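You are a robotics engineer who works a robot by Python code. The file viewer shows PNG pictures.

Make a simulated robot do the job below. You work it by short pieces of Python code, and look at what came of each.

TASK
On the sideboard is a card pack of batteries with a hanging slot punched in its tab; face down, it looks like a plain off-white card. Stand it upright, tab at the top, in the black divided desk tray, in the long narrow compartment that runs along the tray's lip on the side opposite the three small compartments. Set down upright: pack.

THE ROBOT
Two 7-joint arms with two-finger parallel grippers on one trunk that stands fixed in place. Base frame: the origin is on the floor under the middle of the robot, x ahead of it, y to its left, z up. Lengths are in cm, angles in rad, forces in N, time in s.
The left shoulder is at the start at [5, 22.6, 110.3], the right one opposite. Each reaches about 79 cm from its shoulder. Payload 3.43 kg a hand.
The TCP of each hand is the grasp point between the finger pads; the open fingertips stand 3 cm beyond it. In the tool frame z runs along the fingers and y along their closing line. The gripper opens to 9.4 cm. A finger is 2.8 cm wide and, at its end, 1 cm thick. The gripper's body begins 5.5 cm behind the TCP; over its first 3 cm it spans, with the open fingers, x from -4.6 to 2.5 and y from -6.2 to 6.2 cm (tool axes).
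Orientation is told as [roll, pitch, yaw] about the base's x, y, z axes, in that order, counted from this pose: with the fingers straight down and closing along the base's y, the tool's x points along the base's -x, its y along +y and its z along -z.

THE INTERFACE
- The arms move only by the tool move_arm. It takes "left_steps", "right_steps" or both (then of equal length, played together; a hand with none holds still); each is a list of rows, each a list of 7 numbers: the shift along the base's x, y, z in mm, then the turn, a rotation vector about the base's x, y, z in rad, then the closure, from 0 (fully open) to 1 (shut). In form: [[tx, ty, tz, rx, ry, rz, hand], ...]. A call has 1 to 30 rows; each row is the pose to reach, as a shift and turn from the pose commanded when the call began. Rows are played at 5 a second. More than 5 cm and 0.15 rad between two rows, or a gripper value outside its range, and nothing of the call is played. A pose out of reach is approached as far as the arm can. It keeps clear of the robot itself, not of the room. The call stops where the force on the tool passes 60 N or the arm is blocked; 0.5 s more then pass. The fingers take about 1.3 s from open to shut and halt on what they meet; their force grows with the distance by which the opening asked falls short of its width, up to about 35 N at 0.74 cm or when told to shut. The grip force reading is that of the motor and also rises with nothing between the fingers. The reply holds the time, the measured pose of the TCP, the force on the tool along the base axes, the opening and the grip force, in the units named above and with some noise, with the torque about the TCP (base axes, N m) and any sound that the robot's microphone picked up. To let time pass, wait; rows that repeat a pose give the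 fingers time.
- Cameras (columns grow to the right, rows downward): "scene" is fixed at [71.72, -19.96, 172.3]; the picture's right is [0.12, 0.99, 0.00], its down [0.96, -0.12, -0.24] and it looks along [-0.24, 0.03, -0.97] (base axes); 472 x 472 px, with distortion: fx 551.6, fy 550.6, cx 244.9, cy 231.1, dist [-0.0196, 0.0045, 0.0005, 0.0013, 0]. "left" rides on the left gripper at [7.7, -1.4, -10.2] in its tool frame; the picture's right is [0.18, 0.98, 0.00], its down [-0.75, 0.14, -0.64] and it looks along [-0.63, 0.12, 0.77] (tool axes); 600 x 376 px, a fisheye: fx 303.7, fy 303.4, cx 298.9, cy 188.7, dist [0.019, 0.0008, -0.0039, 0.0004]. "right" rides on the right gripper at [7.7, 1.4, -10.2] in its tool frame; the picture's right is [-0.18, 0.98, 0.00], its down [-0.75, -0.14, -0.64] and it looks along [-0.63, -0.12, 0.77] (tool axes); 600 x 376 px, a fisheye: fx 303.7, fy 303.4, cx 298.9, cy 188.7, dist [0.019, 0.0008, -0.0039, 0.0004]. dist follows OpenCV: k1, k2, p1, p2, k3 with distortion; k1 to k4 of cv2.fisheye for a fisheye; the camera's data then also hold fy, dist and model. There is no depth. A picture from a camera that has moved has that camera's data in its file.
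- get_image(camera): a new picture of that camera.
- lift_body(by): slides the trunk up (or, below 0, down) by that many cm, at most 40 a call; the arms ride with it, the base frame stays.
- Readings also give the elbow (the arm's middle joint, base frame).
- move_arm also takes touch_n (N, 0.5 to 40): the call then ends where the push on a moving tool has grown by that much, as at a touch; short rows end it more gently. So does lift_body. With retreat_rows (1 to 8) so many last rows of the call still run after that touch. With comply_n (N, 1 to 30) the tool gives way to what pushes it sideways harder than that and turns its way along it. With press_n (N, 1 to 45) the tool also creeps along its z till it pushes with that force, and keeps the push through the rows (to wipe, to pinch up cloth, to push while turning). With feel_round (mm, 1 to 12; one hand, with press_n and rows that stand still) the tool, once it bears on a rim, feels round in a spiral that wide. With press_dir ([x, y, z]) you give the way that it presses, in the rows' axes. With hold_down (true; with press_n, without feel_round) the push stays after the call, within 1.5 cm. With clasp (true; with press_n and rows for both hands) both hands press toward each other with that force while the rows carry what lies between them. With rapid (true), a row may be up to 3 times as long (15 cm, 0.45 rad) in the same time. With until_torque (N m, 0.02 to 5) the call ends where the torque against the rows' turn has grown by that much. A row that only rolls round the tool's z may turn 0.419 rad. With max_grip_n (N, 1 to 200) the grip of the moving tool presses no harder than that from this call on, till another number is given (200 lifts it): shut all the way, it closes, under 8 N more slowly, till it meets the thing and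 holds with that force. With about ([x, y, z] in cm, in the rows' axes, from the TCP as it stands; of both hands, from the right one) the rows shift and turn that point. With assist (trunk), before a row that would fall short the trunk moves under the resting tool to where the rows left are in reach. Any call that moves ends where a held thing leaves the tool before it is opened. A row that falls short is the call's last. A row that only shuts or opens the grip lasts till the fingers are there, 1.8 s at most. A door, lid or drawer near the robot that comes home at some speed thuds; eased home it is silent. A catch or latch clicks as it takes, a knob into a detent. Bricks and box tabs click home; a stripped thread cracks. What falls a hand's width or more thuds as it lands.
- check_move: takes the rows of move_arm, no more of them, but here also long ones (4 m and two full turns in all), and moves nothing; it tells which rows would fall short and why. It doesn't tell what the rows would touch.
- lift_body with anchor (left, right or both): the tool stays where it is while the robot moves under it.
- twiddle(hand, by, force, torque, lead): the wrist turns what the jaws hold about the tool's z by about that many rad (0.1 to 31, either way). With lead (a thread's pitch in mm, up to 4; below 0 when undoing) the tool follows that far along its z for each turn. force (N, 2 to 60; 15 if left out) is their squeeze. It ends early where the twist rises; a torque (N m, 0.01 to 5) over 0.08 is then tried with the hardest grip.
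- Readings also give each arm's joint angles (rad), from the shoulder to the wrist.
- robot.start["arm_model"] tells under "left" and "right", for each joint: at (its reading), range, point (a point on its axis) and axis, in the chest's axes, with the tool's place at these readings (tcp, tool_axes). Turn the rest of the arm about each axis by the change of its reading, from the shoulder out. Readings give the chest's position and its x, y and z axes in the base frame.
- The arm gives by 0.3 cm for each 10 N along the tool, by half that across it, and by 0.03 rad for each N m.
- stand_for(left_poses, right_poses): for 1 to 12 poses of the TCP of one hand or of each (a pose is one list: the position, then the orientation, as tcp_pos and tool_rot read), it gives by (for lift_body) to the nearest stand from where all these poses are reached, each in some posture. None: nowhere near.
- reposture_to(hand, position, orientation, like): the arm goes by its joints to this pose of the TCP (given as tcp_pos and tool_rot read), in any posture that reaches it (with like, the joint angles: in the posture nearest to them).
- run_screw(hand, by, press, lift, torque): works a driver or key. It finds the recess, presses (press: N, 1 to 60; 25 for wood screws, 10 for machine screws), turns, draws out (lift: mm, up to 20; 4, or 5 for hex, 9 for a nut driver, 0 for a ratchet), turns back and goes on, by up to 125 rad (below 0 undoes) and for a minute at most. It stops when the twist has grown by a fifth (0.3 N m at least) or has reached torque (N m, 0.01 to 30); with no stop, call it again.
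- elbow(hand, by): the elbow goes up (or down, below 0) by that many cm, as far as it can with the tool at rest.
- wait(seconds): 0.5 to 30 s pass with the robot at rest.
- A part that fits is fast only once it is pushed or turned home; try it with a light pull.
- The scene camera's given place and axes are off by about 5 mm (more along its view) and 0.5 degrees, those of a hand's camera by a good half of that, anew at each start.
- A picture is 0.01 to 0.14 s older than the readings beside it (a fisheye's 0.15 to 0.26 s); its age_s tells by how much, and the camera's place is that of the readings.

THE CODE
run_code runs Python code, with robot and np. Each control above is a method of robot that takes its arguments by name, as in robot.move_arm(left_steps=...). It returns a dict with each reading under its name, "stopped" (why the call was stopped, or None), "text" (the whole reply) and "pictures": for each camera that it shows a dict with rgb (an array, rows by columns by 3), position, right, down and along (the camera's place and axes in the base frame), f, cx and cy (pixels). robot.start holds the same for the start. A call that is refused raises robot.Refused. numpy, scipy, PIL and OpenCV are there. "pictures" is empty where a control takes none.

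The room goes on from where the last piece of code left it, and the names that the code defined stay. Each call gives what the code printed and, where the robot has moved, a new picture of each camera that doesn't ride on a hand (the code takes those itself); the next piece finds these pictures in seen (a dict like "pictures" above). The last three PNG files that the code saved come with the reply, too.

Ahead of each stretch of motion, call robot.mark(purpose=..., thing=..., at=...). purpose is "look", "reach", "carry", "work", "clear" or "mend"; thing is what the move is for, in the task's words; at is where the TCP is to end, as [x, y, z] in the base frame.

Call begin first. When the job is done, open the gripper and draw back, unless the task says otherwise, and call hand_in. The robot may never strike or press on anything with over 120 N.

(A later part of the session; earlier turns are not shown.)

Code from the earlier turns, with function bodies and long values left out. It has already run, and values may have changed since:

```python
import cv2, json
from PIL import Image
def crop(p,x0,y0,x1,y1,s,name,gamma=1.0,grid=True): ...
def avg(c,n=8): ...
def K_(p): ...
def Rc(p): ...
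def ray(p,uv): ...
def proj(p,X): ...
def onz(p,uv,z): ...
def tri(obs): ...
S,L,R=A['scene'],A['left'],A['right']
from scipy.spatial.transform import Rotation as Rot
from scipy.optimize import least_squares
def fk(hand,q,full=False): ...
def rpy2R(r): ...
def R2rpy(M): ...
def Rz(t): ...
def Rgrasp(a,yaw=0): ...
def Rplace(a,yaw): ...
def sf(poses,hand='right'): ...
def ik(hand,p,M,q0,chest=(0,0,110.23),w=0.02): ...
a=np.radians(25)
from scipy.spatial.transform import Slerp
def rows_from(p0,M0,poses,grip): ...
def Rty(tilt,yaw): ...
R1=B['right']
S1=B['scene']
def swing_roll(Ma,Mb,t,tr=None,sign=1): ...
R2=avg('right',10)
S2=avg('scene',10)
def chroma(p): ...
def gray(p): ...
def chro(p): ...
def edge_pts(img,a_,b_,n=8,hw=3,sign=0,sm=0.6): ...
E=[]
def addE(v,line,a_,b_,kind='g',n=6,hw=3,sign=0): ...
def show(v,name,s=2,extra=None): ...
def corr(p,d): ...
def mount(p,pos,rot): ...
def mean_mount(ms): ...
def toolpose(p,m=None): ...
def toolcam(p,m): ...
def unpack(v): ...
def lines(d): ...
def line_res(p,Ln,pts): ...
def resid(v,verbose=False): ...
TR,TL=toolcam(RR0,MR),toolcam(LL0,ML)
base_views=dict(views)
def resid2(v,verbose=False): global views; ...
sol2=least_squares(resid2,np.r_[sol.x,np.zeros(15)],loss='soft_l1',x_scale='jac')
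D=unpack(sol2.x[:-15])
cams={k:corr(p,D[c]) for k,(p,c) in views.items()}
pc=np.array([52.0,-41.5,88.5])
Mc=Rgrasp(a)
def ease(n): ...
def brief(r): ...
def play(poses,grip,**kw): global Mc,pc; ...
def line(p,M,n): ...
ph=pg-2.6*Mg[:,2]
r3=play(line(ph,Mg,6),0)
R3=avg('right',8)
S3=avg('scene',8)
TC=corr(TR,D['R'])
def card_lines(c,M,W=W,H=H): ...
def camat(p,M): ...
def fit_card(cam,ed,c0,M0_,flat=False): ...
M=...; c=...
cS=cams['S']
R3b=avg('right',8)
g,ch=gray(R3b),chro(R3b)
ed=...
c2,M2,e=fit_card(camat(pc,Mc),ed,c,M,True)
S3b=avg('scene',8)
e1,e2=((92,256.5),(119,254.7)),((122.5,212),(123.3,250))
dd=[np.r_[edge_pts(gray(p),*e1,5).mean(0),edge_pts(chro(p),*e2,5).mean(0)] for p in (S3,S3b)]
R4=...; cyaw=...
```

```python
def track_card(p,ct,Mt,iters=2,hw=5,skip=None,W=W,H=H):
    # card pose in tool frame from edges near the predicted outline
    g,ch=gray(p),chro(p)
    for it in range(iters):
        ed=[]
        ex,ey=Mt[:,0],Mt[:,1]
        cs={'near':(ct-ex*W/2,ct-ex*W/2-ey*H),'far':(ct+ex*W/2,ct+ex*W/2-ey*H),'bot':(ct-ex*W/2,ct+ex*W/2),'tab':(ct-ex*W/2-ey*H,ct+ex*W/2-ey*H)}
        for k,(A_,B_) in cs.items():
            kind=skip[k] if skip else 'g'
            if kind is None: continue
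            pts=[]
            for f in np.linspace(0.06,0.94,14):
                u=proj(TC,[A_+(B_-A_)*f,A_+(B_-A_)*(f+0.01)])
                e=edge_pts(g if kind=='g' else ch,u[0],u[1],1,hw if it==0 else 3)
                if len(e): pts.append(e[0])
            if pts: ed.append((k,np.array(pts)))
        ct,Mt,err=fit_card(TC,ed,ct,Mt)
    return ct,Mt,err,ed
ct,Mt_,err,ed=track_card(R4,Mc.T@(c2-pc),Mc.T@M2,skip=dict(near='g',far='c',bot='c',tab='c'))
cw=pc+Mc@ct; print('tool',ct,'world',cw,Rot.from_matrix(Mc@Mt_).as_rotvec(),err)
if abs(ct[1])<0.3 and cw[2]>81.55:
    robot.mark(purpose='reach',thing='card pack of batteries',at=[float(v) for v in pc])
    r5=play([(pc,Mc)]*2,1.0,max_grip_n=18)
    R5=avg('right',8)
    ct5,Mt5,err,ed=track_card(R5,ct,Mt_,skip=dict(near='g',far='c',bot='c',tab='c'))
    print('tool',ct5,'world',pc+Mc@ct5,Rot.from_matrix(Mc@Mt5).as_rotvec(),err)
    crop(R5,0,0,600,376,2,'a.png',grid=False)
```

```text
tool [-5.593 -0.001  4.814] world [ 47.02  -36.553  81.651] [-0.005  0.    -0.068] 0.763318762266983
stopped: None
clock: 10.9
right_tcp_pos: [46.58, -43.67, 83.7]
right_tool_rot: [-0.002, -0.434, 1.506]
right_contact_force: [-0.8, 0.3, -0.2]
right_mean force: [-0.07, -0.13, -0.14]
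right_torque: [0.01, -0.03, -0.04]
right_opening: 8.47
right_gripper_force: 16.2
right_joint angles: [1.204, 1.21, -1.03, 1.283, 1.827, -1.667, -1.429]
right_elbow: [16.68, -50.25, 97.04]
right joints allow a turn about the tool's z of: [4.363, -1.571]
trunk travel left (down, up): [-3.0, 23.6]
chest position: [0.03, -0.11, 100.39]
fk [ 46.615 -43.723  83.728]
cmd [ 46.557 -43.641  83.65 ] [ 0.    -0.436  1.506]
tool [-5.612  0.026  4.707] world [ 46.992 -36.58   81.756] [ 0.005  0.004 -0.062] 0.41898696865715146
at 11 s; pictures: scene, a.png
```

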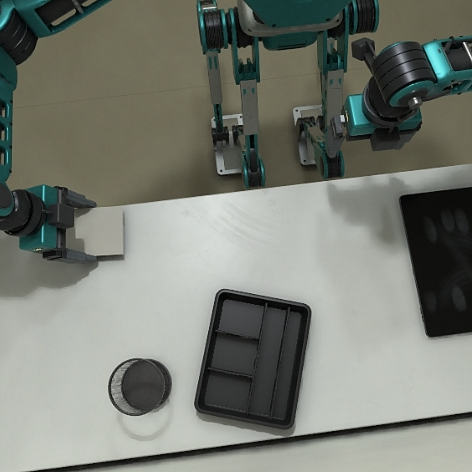

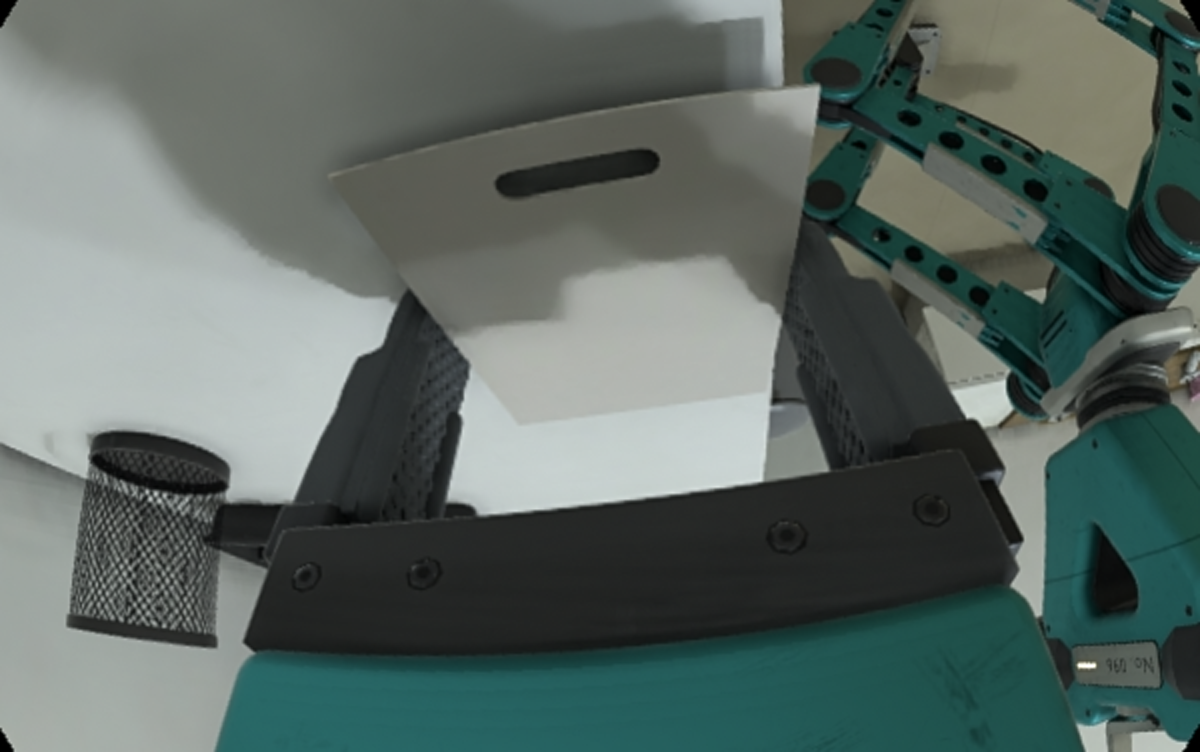

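```python
# refit without the pictures taken while the pack was still sliding
E=[e for e in E if not e[1].startswith('c2')]
base_views['R3']=(R3b,'R'); base_views['S3']=(S3b,'S'); base_views['R5']=(R5,'R'); views=dict(base_views)
addE('S3','c2far',(92,256.5),(119,254.7)); addE('S3','c2bot',(122.5,212),(123.3,250),'c')
_,_,_,ed3=track_card(R3b,rpy2R(r3['right_tool_rot']).T@(c2-ph),rpy2R(r3['right_tool_rot']).T@M2,skip=dict(near='g',far='c',bot='c',tab='c'))
for k,pts in ed3: E.append(('R3','c2'+k,pts[1::2]))
for k,pts in ed: E.append(('R5','c2'+k,pts[1::2]))
NV=['R0','R1','R2','L0','L2','R3','R5']
sol3=least_squares(resid2,np.r_[sol2.x,np.zeros(6)],loss='soft_l1',x_scale='jac'); resid2(sol3.x)
D=unpack(sol3.x[:-21]); print({k:np.round(v,3) for k,v in D.items()}); print(sol3.x[-21:].reshape(7,3))
cams={k:corr(p,D[c]) for k,(p,c) in views.items()}; cS=cams['S']; TC=corr(TR,D['R'])
dn=tri([(cS,(288.5,307)),(cams['R1'],(254,188.3))])[0]; df=tri([(cS,(270,419)),(cams['R1'],(148,188.5))])[0]
tyaw=np.arctan2(*(df-dn)[[1,0]]); print(dn,df,np.degrees(tyaw))
Sm=dict(cS); Sm['rgb']=np.mean([q['rgb'].astype(np.float32) for q in (S,S1,S2,S3,S3b)],0)
def rect(cam,z,x0,x1,y0,y1,s,origin,yaw):
    xs=np.arange(x0,x1,1/s); ys=np.arange(y0,y1,1/s); Y,X=np.meshgrid(ys,xs)
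    Pw=np.c_[X.ravel(),Y.ravel(),np.zeros(X.size)]@Rz(yaw).T+[origin[0],origin[1],z]
    uv=proj(cam,Pw).astype(np.float32).reshape(*X.shape,2)
    return cv2.remap(cam['rgb'].astype(np.float32),uv[...,0],uv[...,1],cv2.INTER_CUBIC),xs,ys
im,xs,ys=rect(Sm,82.7,-3,21,-13,6,40,dn,tyaw)
Image.fromarray((255*(im.clip(0,255)/255)**0.5).astype(np.uint8)).save('a.png')
for xa,xb in ((2,6),(12,16)):
    pr=im[(xs>xa)&(xs<xb)].mean((0,2)); print([(round(y,1),int(v)) for y,v in zip(ys[::4],pr[::4]) if y>-0.8 and y<4.2])
pr=im[:,(ys>0.4)&(ys<1.6)].mean((1,2)); print('along',[(round(x,1),int(v)) for x,v in zip(xs[::4],pr[::4]) if x<1.5 and x>-1.5])
im=cv2.resize((255*(R1['rgb']/255)**0.45).astype(np.uint8)[120:210,200:280],None,fx=12,fy=12,interpolation=cv2.INTER_CUBIC); Image.fromarray(im).save('b.png')
crop(R2,205,190,280,265,12,'c.png',gamma=0.45)
```

```text
{'S': array([ 0.359, -0.004, -0.509,  0.   ,  0.01 ,  0.003]), 'R': array([-0.482, -0.295, -0.181,  0.004,  0.004, -0.001]), 'L': array([ 0.16 ,  0.198,  0.071,  0.002, -0.003, -0.005]), 'W': np.float64(8.494), 'H': np.float64(12.513), 'zc': np.float64(81.775), 'x1': np.float64(51.92), 'y1': np.float64(-31.904), 't1': np.float64(0.001), 'x2': np.float64(47.018), 'y2': np.float64(-36.477), 't2': np.float64(-0.062), 'zt': np.float64(79.761), 'xf': np.float64(41.992), 'tf': np.float64(0.0), 'fx': np.float64(1.337), 'fy': np.float64(4.736), 'fz': np.float64(2.991), 'sx': np.float64(2.433), 'sz': np.float64(-6.354), 'sy1': np.float64(3.861), 'sy2': np.float64(2.116)}
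[[ 0.039  0.027  0.024]
 [-0.046 -0.058 -0.038]
 [ 0.015  0.    -0.009]
 [-0.058 -0.007  0.001]
 [ 0.036  0.     0.011]
 [-0.044 -0.003  0.015]
 [ 0.045  0.026 -0.009]]
[ 63.58  -10.532  82.535] [ 80.482 -15.93   82.432] -17.712234800363852
[(np.float64(-0.8), 61), (np.float64(-0.7), 60), (np.float64(-0.6), 62), (np.float64(-0.5), 63), (np.float64(-0.4), 52), (np.float64(-0.3), 31), (np.float64(-0.2), 20), (np.float64(-0.1), 33), (np.float64(0.0), 50), (np.float64(0.1), 49), (np.float64(0.2), 45), (np.float64(0.3), 48), (np.float64(0.4), 50), (np.float64(0.5), 52), (np.float64(0.6), 53), (np.float64(0.7), 54), (np.float64(0.8), 55), (np.float64(0.9), 56), (np.float64(1.0), 56), (np.float64(1.1), 57), (np.float64(1.2), 58), (np.float64(1.3), 58), (np.float64(1.4), 58), (np.float64(1.5), 58), (np.float64(1.6), 58), (np.float64(1.7), 58), (np.float64(1.8), 57), (np.float64(1.9), 58), (np.float64(2.0), 59), (np.float64(2.1), 51), (np.float64(2.2), 34), (np.float64(2.3), 24), (np.float64(2.4), 22), (np.float64(2.5), 20), (np.float64(2.6), 19), (np.float64(2.7), 19), (np.float64(2.8), 20), (np.float64(2.9), 18), (np.float64(3.0), 16), (np.float64(3.1), 22), (np.float64(3.2), 40), (np.float64(3.3), 54), (np.float64(3.4), 51), (np.float64(3.5), 40), (np.float64(3.6), 33), (np.float64(3.7), 51), (np.float64(3.8), 99), (np.float64(3.9), 133), (np.float64(4.0), 140), (np.float64(4.1), 147)]
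[(np.float64(-0.8), 49), (np.float64(-0.7), 49), (np.float64(-0.6), 50), (np.float64(-0.5), 48), (np.float64(-0.4), 35), (np.float64(-0.3), 21), (np.float64(-0.2), 23), (np.float64(-0.1), 40), (np.float64(0.0), 48), (np.float64(0.1), 42), (np.float64(0.2), 37), (np.float64(0.3), 39), (np.float64(0.4), 41), (np.float64(0.5), 43), (np.float64(0.6), 44), (np.float64(0.7), 45), (np.float64(0.8), 45), (np.float64(0.9), 46), (np.float64(1.0), 47), (np.float64(1.1), 48), (np.float64(1.2), 48), (np.float64(1.3), 48), (np.float64(1.4), 48), (np.float64(1.5), 48), (np.float64(1.6), 48), (np.float64(1.7), 47), (np.float64(1.8), 47), (np.float64(1.9), 48), (np.float64(2.0), 47), (np.float64(2.1), 39), (np.float64(2.2), 29), (np.float64(2.3), 25), (np.float64(2.4), 22), (np.float64(2.5), 20), (np.float64(2.6), 19), (np.float64(2.7), 20), (np.float64(2.8), 20), (np.float64(2.9), 19), (np.float64(3.0), 18), (np.float64(3.1), 28), (np.float64(3.2), 46), (np.float64(3.3), 53), (np.float64(3.4), 49), (np.float64(3.5), 39), (np.float64(3.6), 39), (np.float64(3.7), 74), (np.float64(3.8), 121), (np.float64(3.9), 139), (np.float64(4.0), 142), (np.float64(4.1), 149)]
along [(np.float64(-1.4), 170), (np.float64(-1.3), 176), (np.float64(-1.2), 173), (np.float64(-1.1), 133), (np.float64(-1.0), 79), (np.float64(-0.9), 52), (np.float64(-0.8), 61), (np.float64(-0.7), 81), (np.float64(-0.6), 82), (np.float64(-0.5), 52), (np.float64(-0.4), 14), (np.float64(-0.3), 3), (np.float64(-0.2), 10), (np.float64(-0.1), 12), (np.float64(-0.0), 13), (np.float64(0.1), 12), (np.float64(0.2), 9), (np.float64(0.3), 6), (np.float64(0.4), 5), (np.float64(0.5), 10), (np.float64(0.6), 22), (np.float64(0.7), 37), (np.float64(0.8), 46), (np.float64(0.9), 47), (np.float64(1.0), 47), (np.float64(1.1), 49), (np.float64(1.2),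 51), (np.float64(1.3), 52), (np.float64(1.4), 53), (np.float64(1.5), 54)]
at 11 s; pictures: a.png, b.png, c.png
```

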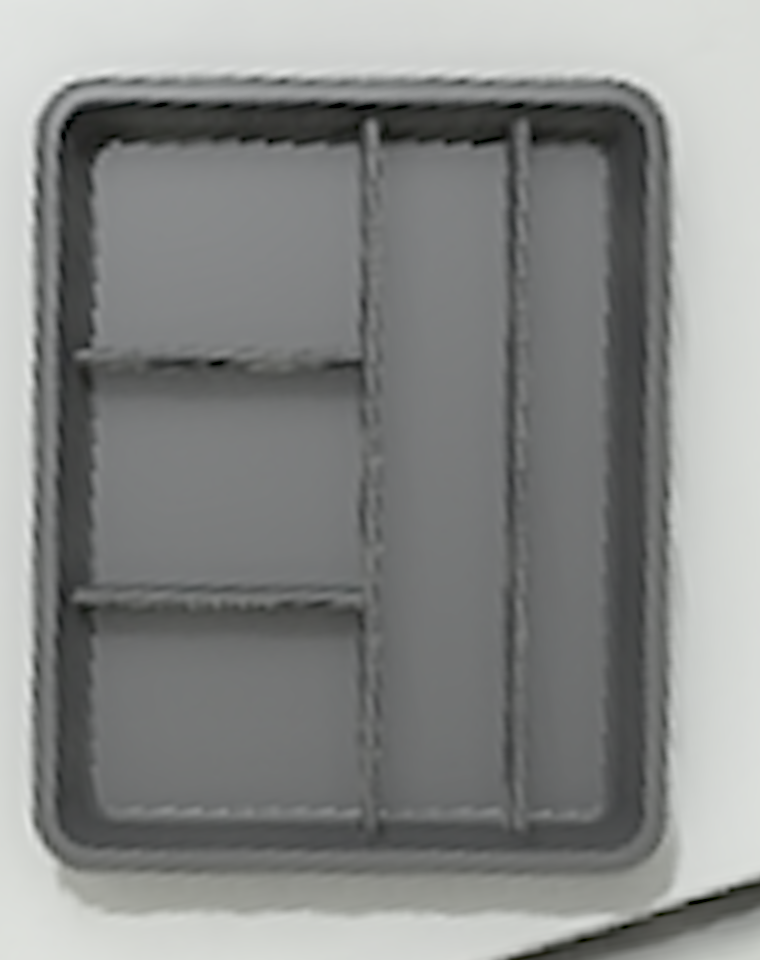

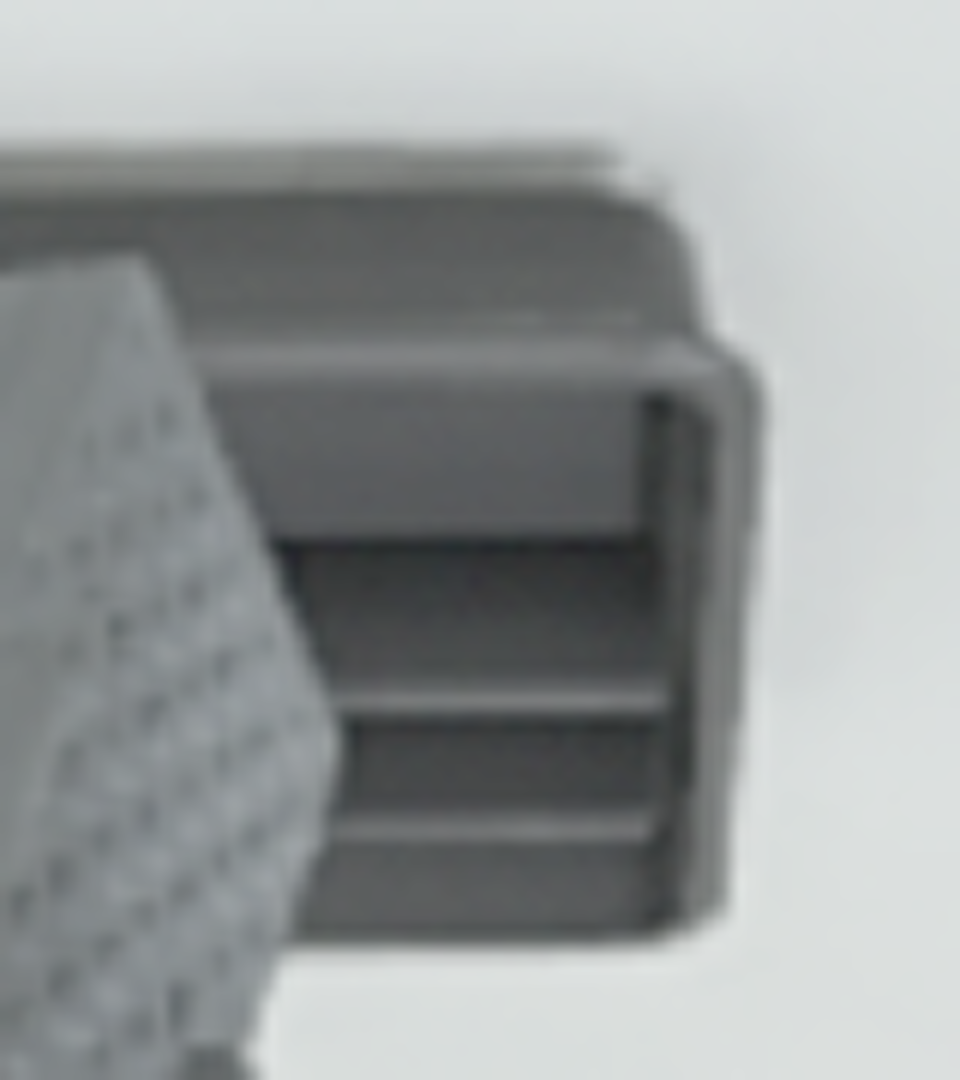

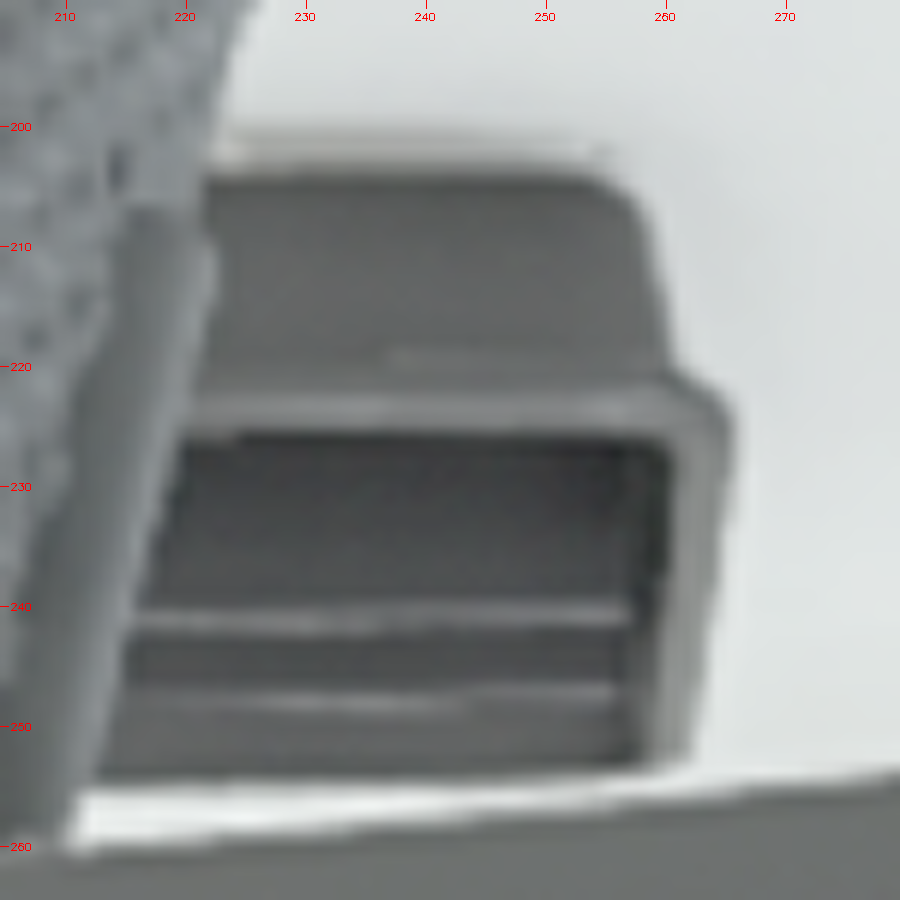

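```python
Mtr=Rz(tyaw); O=np.array([dn[0],dn[1],0])
def totray(P): return (np.array(P)-O)@Mtr
def fromtray(P): return np.array(P)@Mtr.T+O
def on_t(cam,uv,t):
    o,d=ray(cam,uv); o=totray(o); d=d@Mtr; return o+d*(t-o[1])/d[1]
print('floor',on_t(cams['R1'],(238,164.5),-3.85),'middiv top',on_t(cams['R1'],(238,177.7),-3.73),on_t(cams['R2'],(235,241),-3.73),'div top',on_t(cams['R1'],(238,188.3),0),on_t(cams['R2'],(235,247.6),0))
print('rim',on_t(cams['R1'],(238,198.5),3.6),on_t(cams['R2'],(235,254.8),3.6),'base',on_t(cams['R1'],(238,135.3),-11.0),on_t(cams['R2'],(238,204),-11.0))
cup=tri([(cS,(136,386.5)),(cams['R1'],(97,158))])[0]; print('cup top',cup)
W,H=8.5,12.5
ct5,Mt5,err,ed=track_card(R5,ct5,Mt5,skip=dict(near='g',far='c',bot='c',tab='c')); print(ct5,Rot.from_matrix(Mc@Mt5).as_rotvec(),err)
# card frame: x across, y toward the lower edge, z out of the plain back
def tool_for(s,t,z,lean=0,ct=None,Mt=None):
    ct=ct5 if ct is None else ct; Mt=Mt5 if Mt is None else Mt
    Mcard=Mtr@Rot.from_rotvec([-lean,0,0]).as_matrix()@np.array([[-1,0,0],[0,0,-1],[0,-1,0.]]).T
    M=Mcard@Mt.T; return fromtray([s,t,z])-M@ct,M
pa,Ma=tool_for(5.3,0.6,84.8); print(pa,R2rpy(Ma),np.linalg.norm(pa-19*Ma[:,2]-[5.03,-22.67,100.4]))
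def sm(x): x=np.clip(x,0,1); return x*x*(3-2*x)
def path(t):
    p=pc+(pa-pc)*t; p[2]=pc[2]+(pa[2]+1.0-pc[2])*(1-(1-min(1,t/0.45))**2)-1.0*sm((t-0.7)/0.3)
    return p,swing_roll(pc_M,Ma,t)
pc_M=Mc.copy()
cardpts=np.array([ct5+Mt5@[x,y,z] for x,y,z in [(-4.25,0,0),(4.25,0,0),(-4.25,-12.5,0),(4.25,-12.5,0),(-3.2,0,-1.9),(3.2,0,-1.9),(-3.2,-7,-1.9),(3.2,-7,-1.9)]])
cL=cams['L2']
for t in np.linspace(0,1,21):
    p,M=path(t); Pw=cardpts@M.T+p; camp=p+M@[7.7,1.4,-10.2]
    body=np.array([[x,y,z] for x in (-4.6,3) for y in (-6.5,6.5) for z in (-5.5,-11)]+[[7.7,1.4,-10.2],[0,0,-19]])@M.T+p
    allp=np.r_[Pw,body]; dc=np.hypot(np.maximum(np.linalg.norm(allp[:,:2]-cup[:2],axis=1)-4.4,0),np.maximum(allp[:,2]-cup[2],0)).min()
    v=cL['position']-Pw[:2].mean(0); v/=np.linalg.norm(v)
    print(round(t,2),p.round(1),'minz pack %.1f cam %.1f body %.1f cup %.1f'%(Pw[:,2].min(),camp[2],body[:,2].min(),dc),'view',((M@Mt5).T@v).round(2),proj(cL,Pw[:3]).round().ravel())
```

```text
floor [ 2.461 -3.85  80.324] middiv top [ 2.431 -3.73  82.56 ] [ 2.835 -3.73  82.511] div top [ 2.553  0.    82.521] [ 3.031  0.    82.464]
rim [ 2.676  3.6   82.721] [ 3.227  3.6   82.709] base [  2.284 -11.     79.961] [  2.109 -11.     80.06 ]
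cup top [ 72.8   -34.94   89.053]
[-5.607  0.012  4.739] [ 0.002  0.004 -0.063] 0.41663431319386746
[ 68.23  -13.419  91.882] [-0.004  1.136 -1.879] 58.485974318379874
0.0 [ 46.6 -43.6  83.6] minz pack 79.8 cam 89.6 body 87.4 cup 16.6 view [-0.34  0.8   0.49] [-34.  75. -19. 133. -73.  74.]
0.05 [ 47.6 -42.1  85.6] minz pack 81.5 cam 91.3 body 88.7 cup 15.2 view [-0.54  0.74  0.4 ] [-36. 100. -20. 154. -77.  81.]
0.1 [ 48.7 -40.6  87.3] minz pack 83.1 cam 92.9 body 89.8 cup 13.4 view [-0.71  0.63  0.3 ] [-35. 127. -20. 173. -80.  90.]
0.15 [ 49.8 -39.1  88.8] minz pack 84.3 cam 94.3 body 90.7 cup 11.7 view [-0.85  0.49  0.19] [-32. 156. -18. 189. -82. 101.]
0.2 [ 50.9 -37.6  90. ] minz pack 85.4 cam 95.5 body 91.3 cup 10.3 view [-0.94  0.32  0.08] [-27. 183. -15. 203. -82. 114.]
0.25 [ 52.  -36.1  91.1] minz pack 86.3 cam 96.7 body 91.8 cup 9.1 view [-0.99  0.14 -0.04] [-19. 209. -11. 214. -81. 129.]
0.3 [ 53.1 -34.6  91.9] minz pack 87.0 cam 97.8 body 92.1 cup 8.1 view [-0.99 -0.05 -0.14] [-10. 232.  -6. 222. -78. 147.]
0.35 [ 54.1 -33.1  92.4] minz pack 87.1 cam 98.7 body 92.2 cup 7.3 view [-0.95 -0.23 -0.23] [  1. 251.  -0. 228. -73. 167.]
0.4 [ 55.2 -31.6  92.8] minz pack 87.0 cam 99.6 body 92.3 cup 6.8 view [-0.86 -0.4  -0.31] [ 13. 266.   7. 231. -64. 190.]
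0.45 [ 56.3 -30.   92.9] minz pack 86.7 cam 100.2 body 92.2 cup 6.6 view [-0.75 -0.54 -0.37] [ 24. 277.  15. 233. -52. 213.]
0.5 [ 57.4 -28.5  92.9] minz pack 86.2 cam 100.9 body 92.1 cup 6.8 view [-0.62 -0.67 -0.41] [ 36. 285.  23. 233. -38. 237.]
0.55 [ 58.5 -27.   92.9] minz pack 85.7 cam 101.5 body 91.5 cup 7.2 view [-0.46 -0.77 -0.45] [ 47. 290.  32. 233. -21. 261.]
0.6 [ 59.6 -25.5  92.9] minz pack 85.3 cam 102.2 body 90.8 cup 8.0 view [-0.3  -0.84 -0.46] [ 57. 294.  42. 233.  -4. 284.]
0.65 [ 60.6 -24.   92.9] minz pack 85.0 cam 102.8 body 90.3 cup 8.9 view [-0.12 -0.88 -0.46] [ 67. 296.  52. 234.  14. 306.]
0.7 [ 61.7 -22.5  92.9] minz pack 84.7 cam 103.4 body 89.8 cup 9.4 view [ 0.06 -0.89 -0.45] [ 77. 297.  63. 235.  32. 325.]
0.75 [ 62.8 -21.   92.8] minz pack 84.4 cam 103.8 body 89.5 cup 9.4 view [ 0.23 -0.88 -0.42] [ 87. 297.  76. 236.  49. 340.]
0.8 [ 63.9 -19.5  92.6] minz pack 84.1 cam 104.0 body 89.3 cup 8.4 view [ 0.39 -0.84 -0.37] [ 97. 296.  89. 238.  65. 351.]
0.85 [ 65.  -18.   92.4] minz pack 84.0 cam 104.0 body 89.1 cup 7.6 view [ 0.54 -0.78 -0.31] [108. 293. 103. 241.  80. 358.]
0.9 [ 66.1 -16.4  92.1] minz pack 84.0 cam 103.9 body 89.2 cup 6.8 view [ 0.68 -0.7  -0.24] [120. 291. 118. 245.  94. 363.]
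0.95 [ 67.1 -14.9  92. ] minz pack 84.3 cam 103.6 body 89.5 cup 5.6 view [ 0.79 -0.59 -0.16] [131. 289. 133. 251. 107. 366.]
1.0 [ 68.2 -13.4  91.9] minz pack 84.8 cam 103.2 body 90.0 cup 5.2 view [ 0.88 -0.47 -0.06] [143. 289. 149. 260. 118. 368.]
at 11 s; pictures: none, as the robot has not moved
```

```python
pg0=pc.copy()
def path(t):
    p=pg0+(pa-pg0)*t; p[2]=pg0[2]+1.5+(93.3-pg0[2]-1.5)*(1-(1-min(1,t/0.6))**2)-(93.3-pa[2])*sm((t-0.8)/0.2)
    return p,swing_roll(pc_M,Ma,t)
def trap(n,k0,k1):
    v=np.array([min(1,(i+1)/(k0+1),(n-i)/(k1+1)) for i in range(n)]); return np.cumsum(v)/v.sum()
poses1=[(pg0+[0,0,0.4],pc_M),(pg0+[0,0,1.1],pc_M)]+[path(0.6*t) for t in trap(18,3,2)]
poses2=[path(0.6+0.4*t) for t in trap(14,2,4)]
for ps in (poses1,poses1[-1:]+poses2): print(max(Rot.from_matrix(b[1]@a_[1].T).magnitude() for a_,b in zip(ps[:-1],ps[1:])))
chk=robot.check_move(right_steps=rows_from(pc,Mc,(poses1+poses2)[1::2]+[tool_for(5.3,0.6,80.3)],1.0))['text']; print(chk)
if chk.startswith('every'):
    robot.mark(purpose='carry',thing='card pack of batteries',at=[float(v) for v in tool_for(5.3,0.6,80.3)[0]])
    r6=play(poses1,1.0)
    R6,L6,S6=avg('right',8),avg('left',10),avg('scene',8)
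    crop(R6,0,0,600,376,2,'a.png',grid=False); crop(L6,0,200,100,320,8,'b.png',gamma=0.6)
```

```text
0.13160409030647752
0.12362852999628432
every row is in reach
stopped: None
clock: 15.4
right_tcp_pos: [59.63, -25.46, 93.27]
right_tool_rot: [0.837, 0.206, -0.43]
right_contact_force: [0.1, -1.1, -0.8]
right_torque: [-0.01, 0.0, 0.01]
right_opening: 8.47
right_gripper_force: 16.4
right_joint angles: [1.438, 0.778, -1.084, 1.021, 2.042, -1.454, 0.766]
right_elbow: [27.85, -42.47, 97.93]
right joints allow a turn about the tool's z of: [2.269, -3.84]
trunk travel left (down, up): [-3.0, 23.6]
chest position: [0.01, 0.03, 100.3]
fk [ 59.589 -25.51   93.301]
cmd [ 59.561 -25.508  93.3  ] [ 0.834  0.206 -0.43 ]
at 15 s; pictures: scene, a.png, b.png
```

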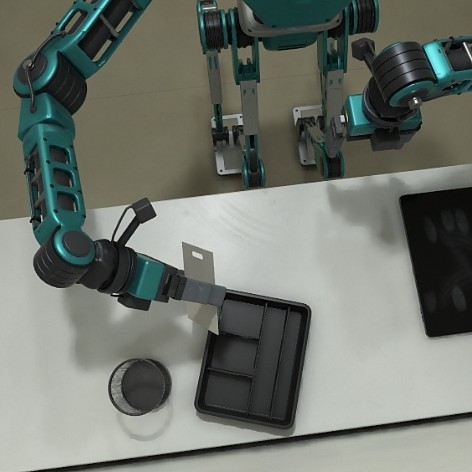

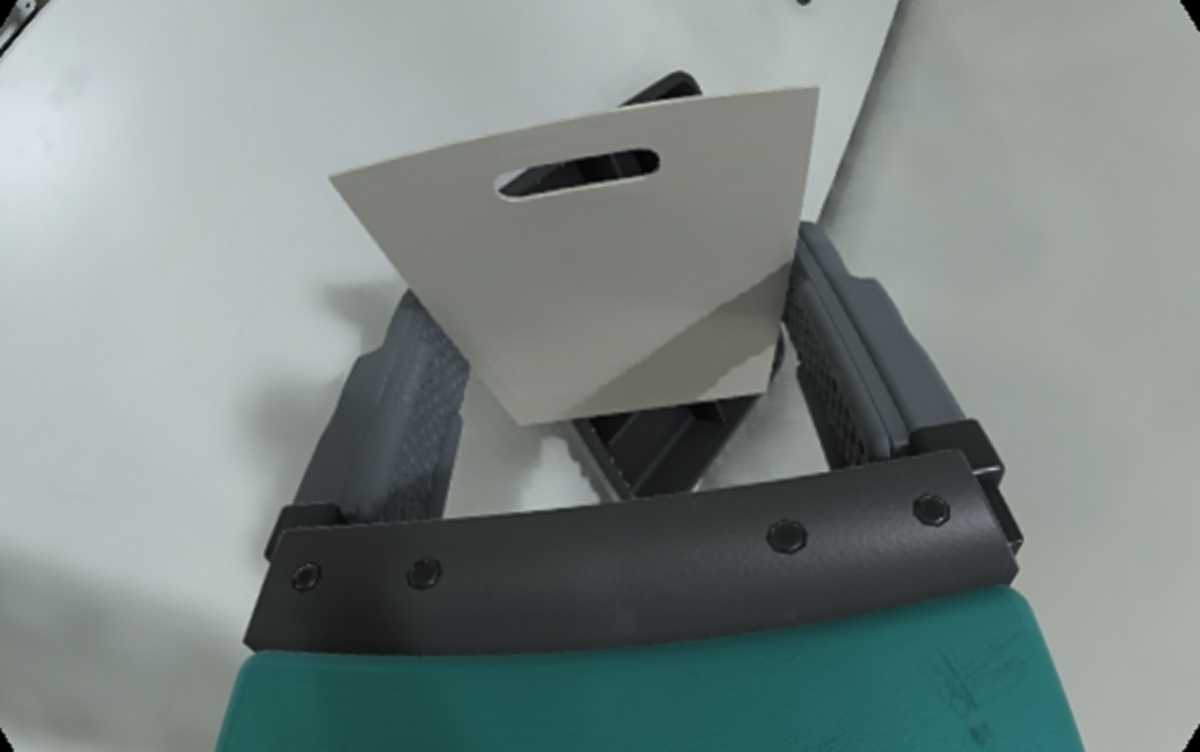

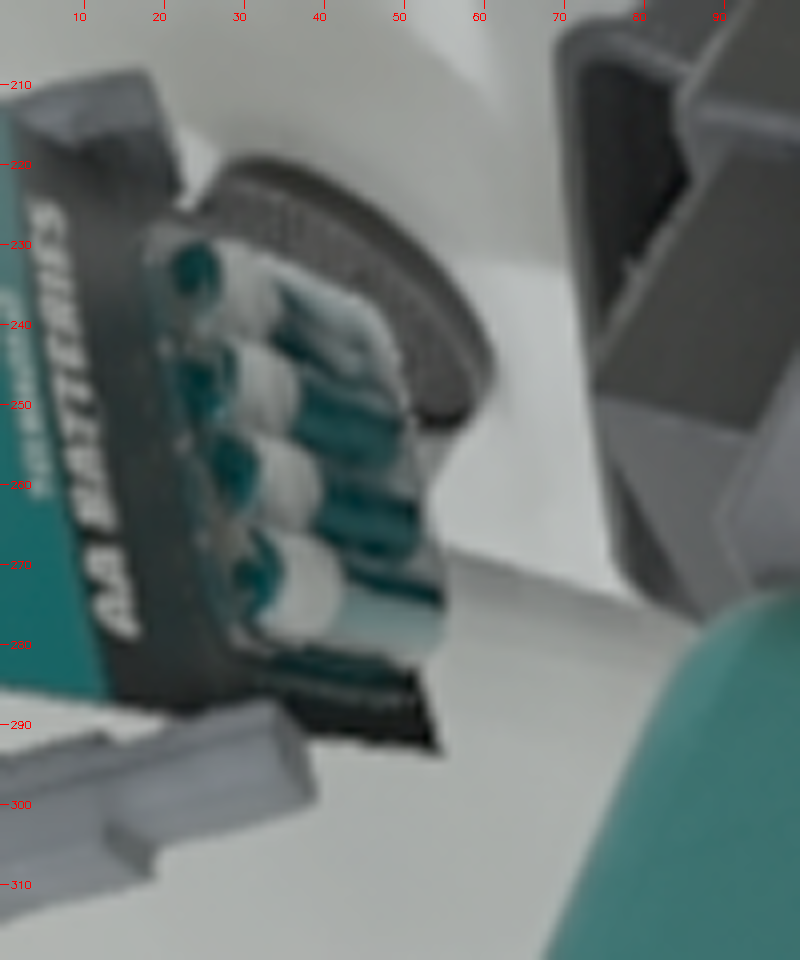

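```python
ct6,Mt6,err,ed=track_card(R6,ct5,Mt5,skip=dict(near='g',far='g',bot='c',tab='c')); print(ct6,Rot.from_matrix(Mt5.T@Mt6).as_rotvec(),err)
cL6=corr(L6,D['L']); cS6=corr(S6,D['S'])
def cardw(P): return (np.array(P,float)@Mt5.T+ct5)@Mc.T+pc
print(proj(cL6,cardw([[-4.25,0,0],[4.25,0,0]])))
offs=np.array([55.3,294.2])-proj(cL6,cardw([[-4.25,0,0]]))[0]
def tocard(cam,uv,z):
    o,d=ray(cam,uv); o=((o-pc)@Mc-ct5)@Mt5; d=d@Mc@Mt5; return o+d*(z-o[2])/d[2]
for uv,z in (((55.5,276),-1.6),((47,238),-1.6),((52,256),-1.6),((27.5,279),-0.1),((17.5,230),-0.1),((42,285.5),-0.1),((50,286),-0.1)): print(uv,tocard(cL6,np.array(uv)-offs,z))
def overlay(p,cam,box,s,polys,name,off=(0,0),gamma=0.6):
    x0,y0,x1,y1=box
    im=cv2.resize((255*(p['rgb'][y0:y1,x0:x1]/255)**gamma).astype(np.uint8),None,fx=s,fy=s,interpolation=cv2.INTER_CUBIC)
    for P_,col in polys:
        P_=np.array(P_,float); Q=np.concatenate([np.linspace(P_[i],P_[i+1],12) for i in range(len(P_)-1)])
        uv=((proj(cam,Q)+off-[x0,y0]+0.5)*s).astype(np.int32); cv2.polylines(im,[uv],False,col,1)
    Image.fromarray(im).save(name)
def rectp(x,y0,y1,z): return [[-x,y0,z],[x,y0,z],[x,y1,z],[-x,y1,z],[-x,y0,z]]
polys=[(cardw(rectp(4.25,0,-12.5,0)),(255,0,0)),(cardw(rectp(3.1,-0.7,-6.1,-1.75)),(255,255,0)),(cardw(rectp(3.1,-0.7,-6.1,-0.1)),(0,255,0))]
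overlay(L6,cL6,(0,205,80,305),9,polys,'a.png',offs); overlay(S6,cS6,(170,235,240,345),8,polys,'b.png'); crop(S6,170,235,240,345,8,'c.png',gamma=0.6)
```

```text
[-5.71   0.015  4.711] [ 0.009 -0.001  0.001] 0.497384321048441
[[ 55.508 297.098]
 [ 40.407 236.091]]
(55.5, 276) [-2.476 -1.423 -1.6  ]
(47, 238) [ 2.684 -1.209 -1.6  ]
(52, 256) [ 0.26 -0.95 -1.6 ]
(27.5, 279) [-2.873 -5.947 -0.1  ]
(17.5, 230) [ 3.08  -5.983 -0.1  ]
(42, 285.5) [-3.365 -2.973 -0.1  ]
(50, 286) [-3.257 -0.962 -0.1  ]
at 15 s; pictures: a.png, b.png, c.png
```

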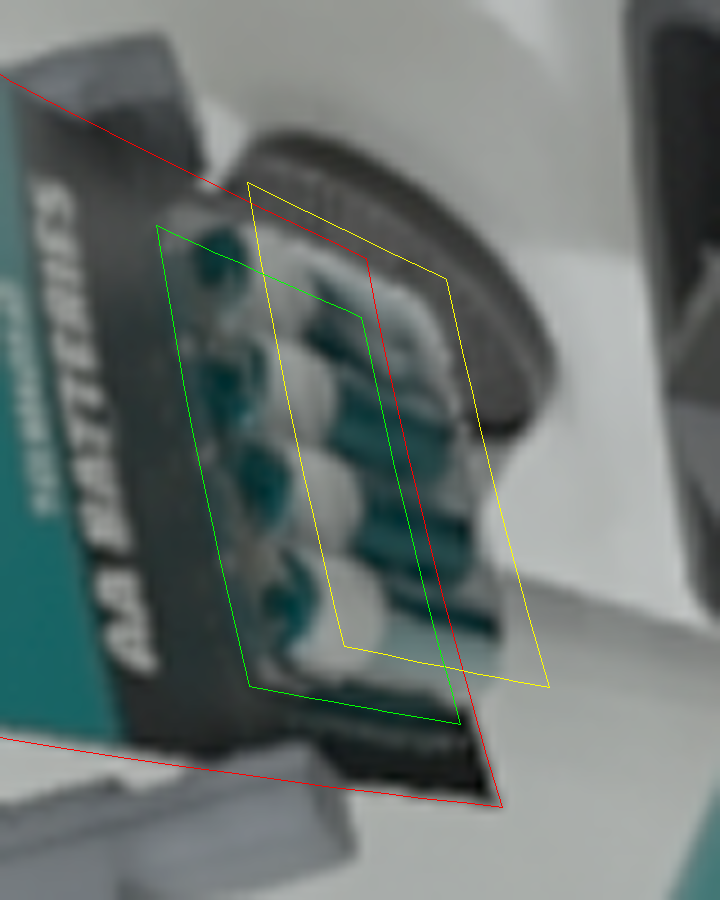

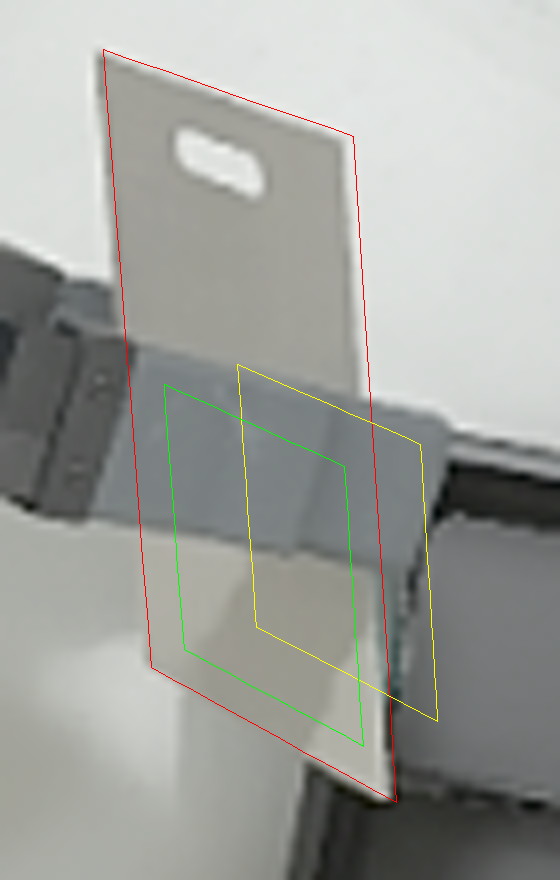

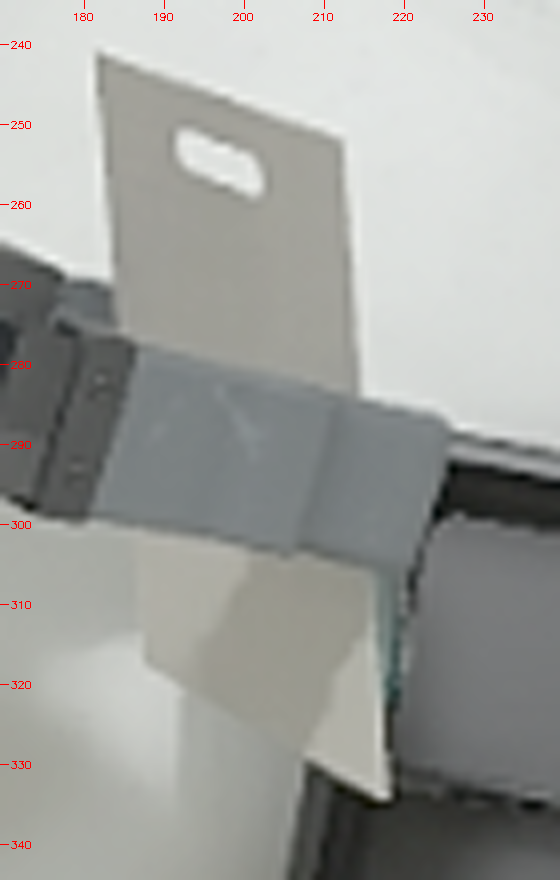

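```python
LEAN=-0.07
pb,Mb=tool_for(5.4,0.7,84.0,LEAN)
ps,Ms=pc.copy(),Mc.copy()
poses2=[]
for t in trap(15,2,4):
    p=ps+(pb-ps)*t; p[2]=ps[2]+(pb[2]-ps[2])*np.clip((t-0.45)/0.55,0,1)**2
    poses2.append((p,swing_roll(Ms,Mb,t)))
lo=[(cardpts@M.T+p)[:,2].min() for p,M in poses2]; print(np.round(lo,1))
chk=robot.check_move(right_steps=rows_from(pc,Mc,poses2+[tool_for(5.4,0.7,80.3,LEAN),tool_for(5.4,1.4,80.2,LEAN)],1.0))['text']; print(chk)
if chk.startswith('every') and min(lo)>83.8:
    robot.mark(purpose='carry',thing='card pack of batteries',at=[float(v) for v in tool_for(5.4,1.0,80.3,LEAN)[0]])
    r7=play(poses2,1.0)
    robot.wait(seconds=0.5)
    R7,S7=avg('right',10),avg('scene',10)
    crop(R7,0,0,600,376,2,'a.png',grid=False,gamma=0.6); crop(S7,230,280,330,400,8,'b.png',gamma=0.55); crop(R7,210,150,440,270,5,'c.png',gamma=0.5)
```

```text
[85.7 85.5 85.3 85.1 85.  84.9 84.8 84.7 84.6 84.5 84.4 84.2 84.1 84.
 84. ]
every row is in reach
stopped: None
clock: 18.9
right_tcp_pos: [68.1, -13.76, 90.8]
right_tool_rot: [0.001, 1.207, -1.874]
right_contact_force: [-0.2, 0.2, -0.5]
right_torque: [-0.03, 0.0, 0.02]
right_opening: 8.47
right_gripper_force: 16.3
right_joint angles: [1.395, 0.387, -1.08, 0.567, 2.272, -1.21, 1.81]
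right_elbow: [33.7, -32.52, 96.16]
right joints allow a turn about the tool's z of: [1.222, -4.887]
trunk travel left (down, up): [-3.0, 23.6]
chest position: [-0.0, 0.02, 100.32]
fk [ 68.16  -13.647  90.995]
cmd [ 68.206 -13.822  90.929] [-0.004  1.206 -1.879]
at 19 s; pictures: scene, a.png, b.png, c.png
```

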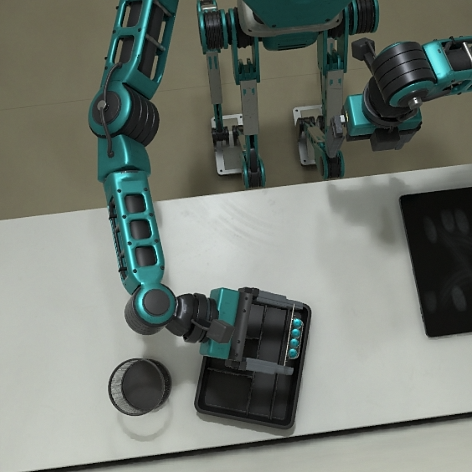

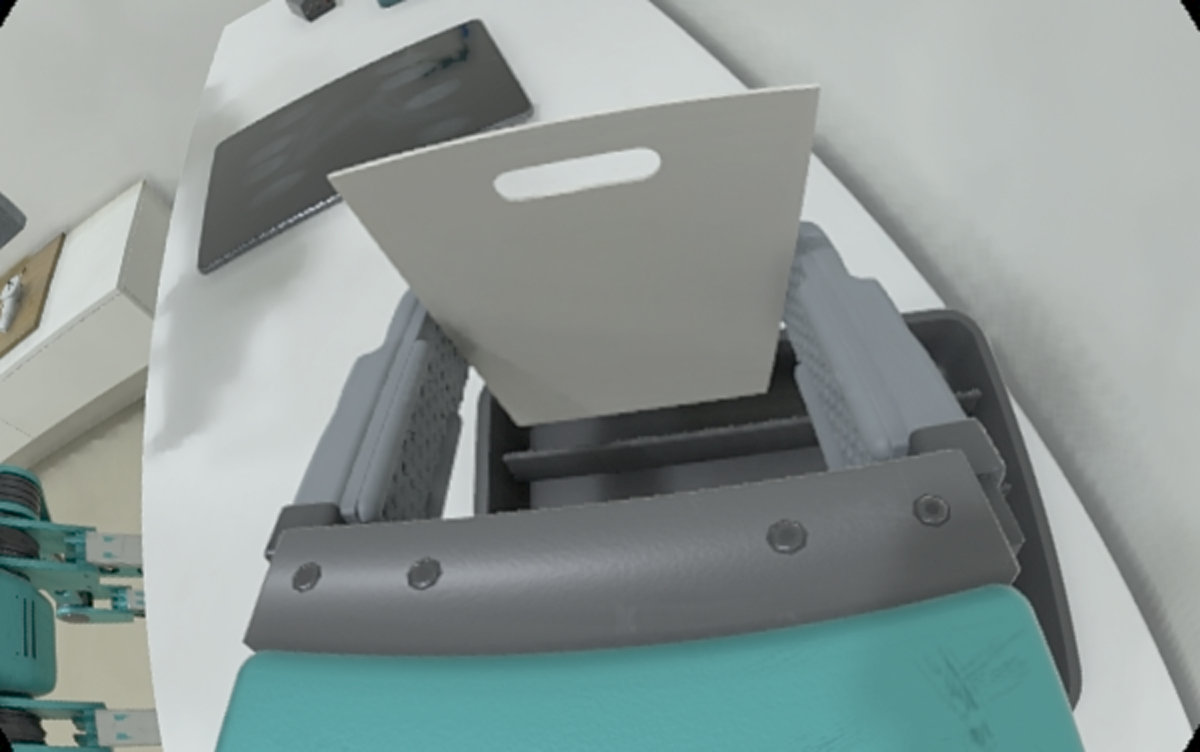

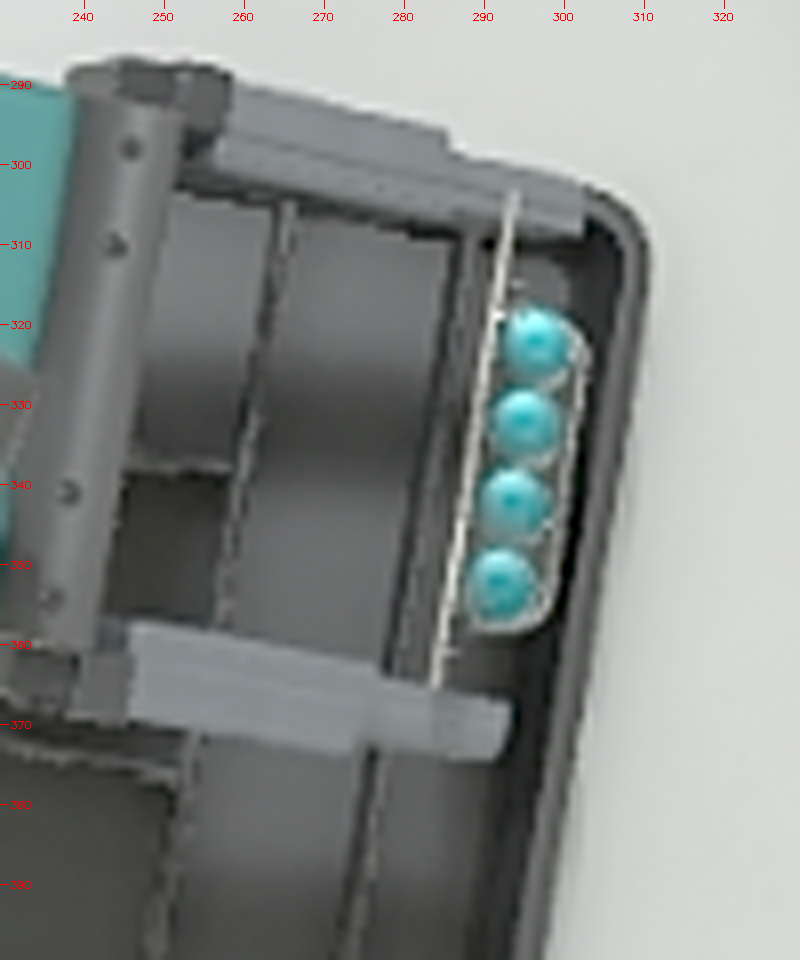

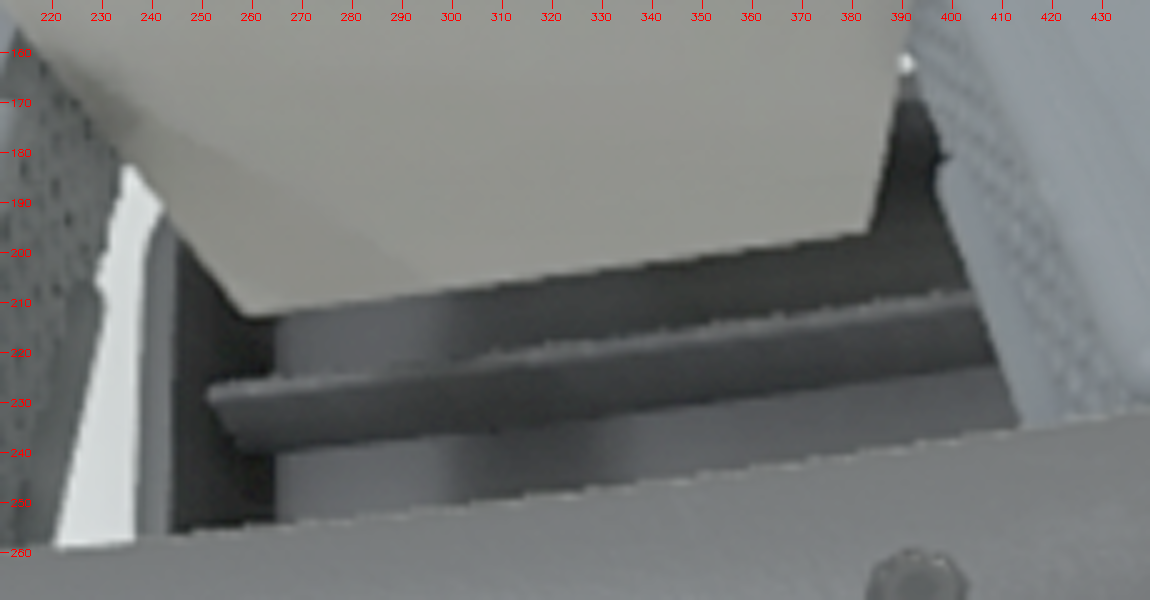

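```python
ct7,Mt7,err,ed=track_card(R7,ct5,Mt5,skip=dict(near='c',far='c',bot='g',tab='c')); print(ct7,Rot.from_matrix(Mt5.T@Mt7).as_rotvec(),err)
cR7=camat(pc,Mc); cS7=corr(S7,D['S'])
print('div top',[totray(onz(cR7,uv,82.5)) for uv in ((251.5,227.3),(290,223),(350,214.7),(400,209),(489,197))])
print('div base',[totray(onz(cR7,uv,80.3)) for uv in ((257,239.8),(265,240),(290,237.5),(350,230.5),(405,222.7))])
print('near rim in/out',[totray(onz(cR7,uv,82.72)) for uv in ((244.5,210),(244,245),(238,210),(237,245))])
print('outer rim out/in',[totray(onz(cR7,uv,82.72)) for uv in ((458,155.7),(458,161))])
print('scene card top',[totray(onz(cS7,uv,96.47)) for uv in ((293.7,304),(288.8,335),(284,365))],'pred',totray(cardw([[4.25,-12.5,-.05],[-4.25,-12.5,-.05]])))
print('scene blister front',[totray(onz(cS7,uv,89.8)) for uv in ((303.3,326),(299.3,352))],'pred',totray(cardw([[0,-5.8,-1.7]])))
crop(R7,440,140,555,370,5,'a.png',gamma=0.45); crop(R7,225,180,305,262,12,'b.png',gamma=0.4)
```

```text
[-5.687  0.011  4.758] [0.003 0.001 0.   ] 1.0197723031932933
div top [array([ 0.145,  0.294, 82.5  ]), array([ 3.016,  0.27 , 82.5  ]), array([ 7.305,  0.303, 82.5  ]), array([10.883,  0.19 , 82.5  ]), array([17.959,  0.002, 82.5  ])]
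div base [array([-0.106,  0.12 , 80.3  ]), array([ 0.553,  0.031, 80.3  ]), array([ 2.563,  0.005, 80.3  ]), array([ 7.219, -0.043, 80.3  ]), array([11.525, -0.06 , 80.3  ])]
near rim in/out [array([-0.344,  1.665, 82.72 ]), array([-0.344, -1.101, 82.72 ]), array([-0.865,  1.735, 82.72 ]), array([-0.877, -1.049, 82.72 ])]
outer rim out/in [array([16.527,  3.784, 82.72 ]), array([16.355,  3.307, 82.72 ])]
scene card top [array([ 1.148, -0.308, 96.47 ]), array([ 5.44 , -0.291, 96.47 ]), array([ 9.492, -0.283, 96.47 ])] pred [[ 1.15  -0.124 96.473]
 [ 9.65  -0.124 96.473]]
scene blister front [array([ 3.288,  2.129, 89.8  ]), array([ 7.142,  2.14 , 89.8  ])] pred [[ 5.4    1.99  89.905]]
at 19 s; pictures: a.png, b.png
```

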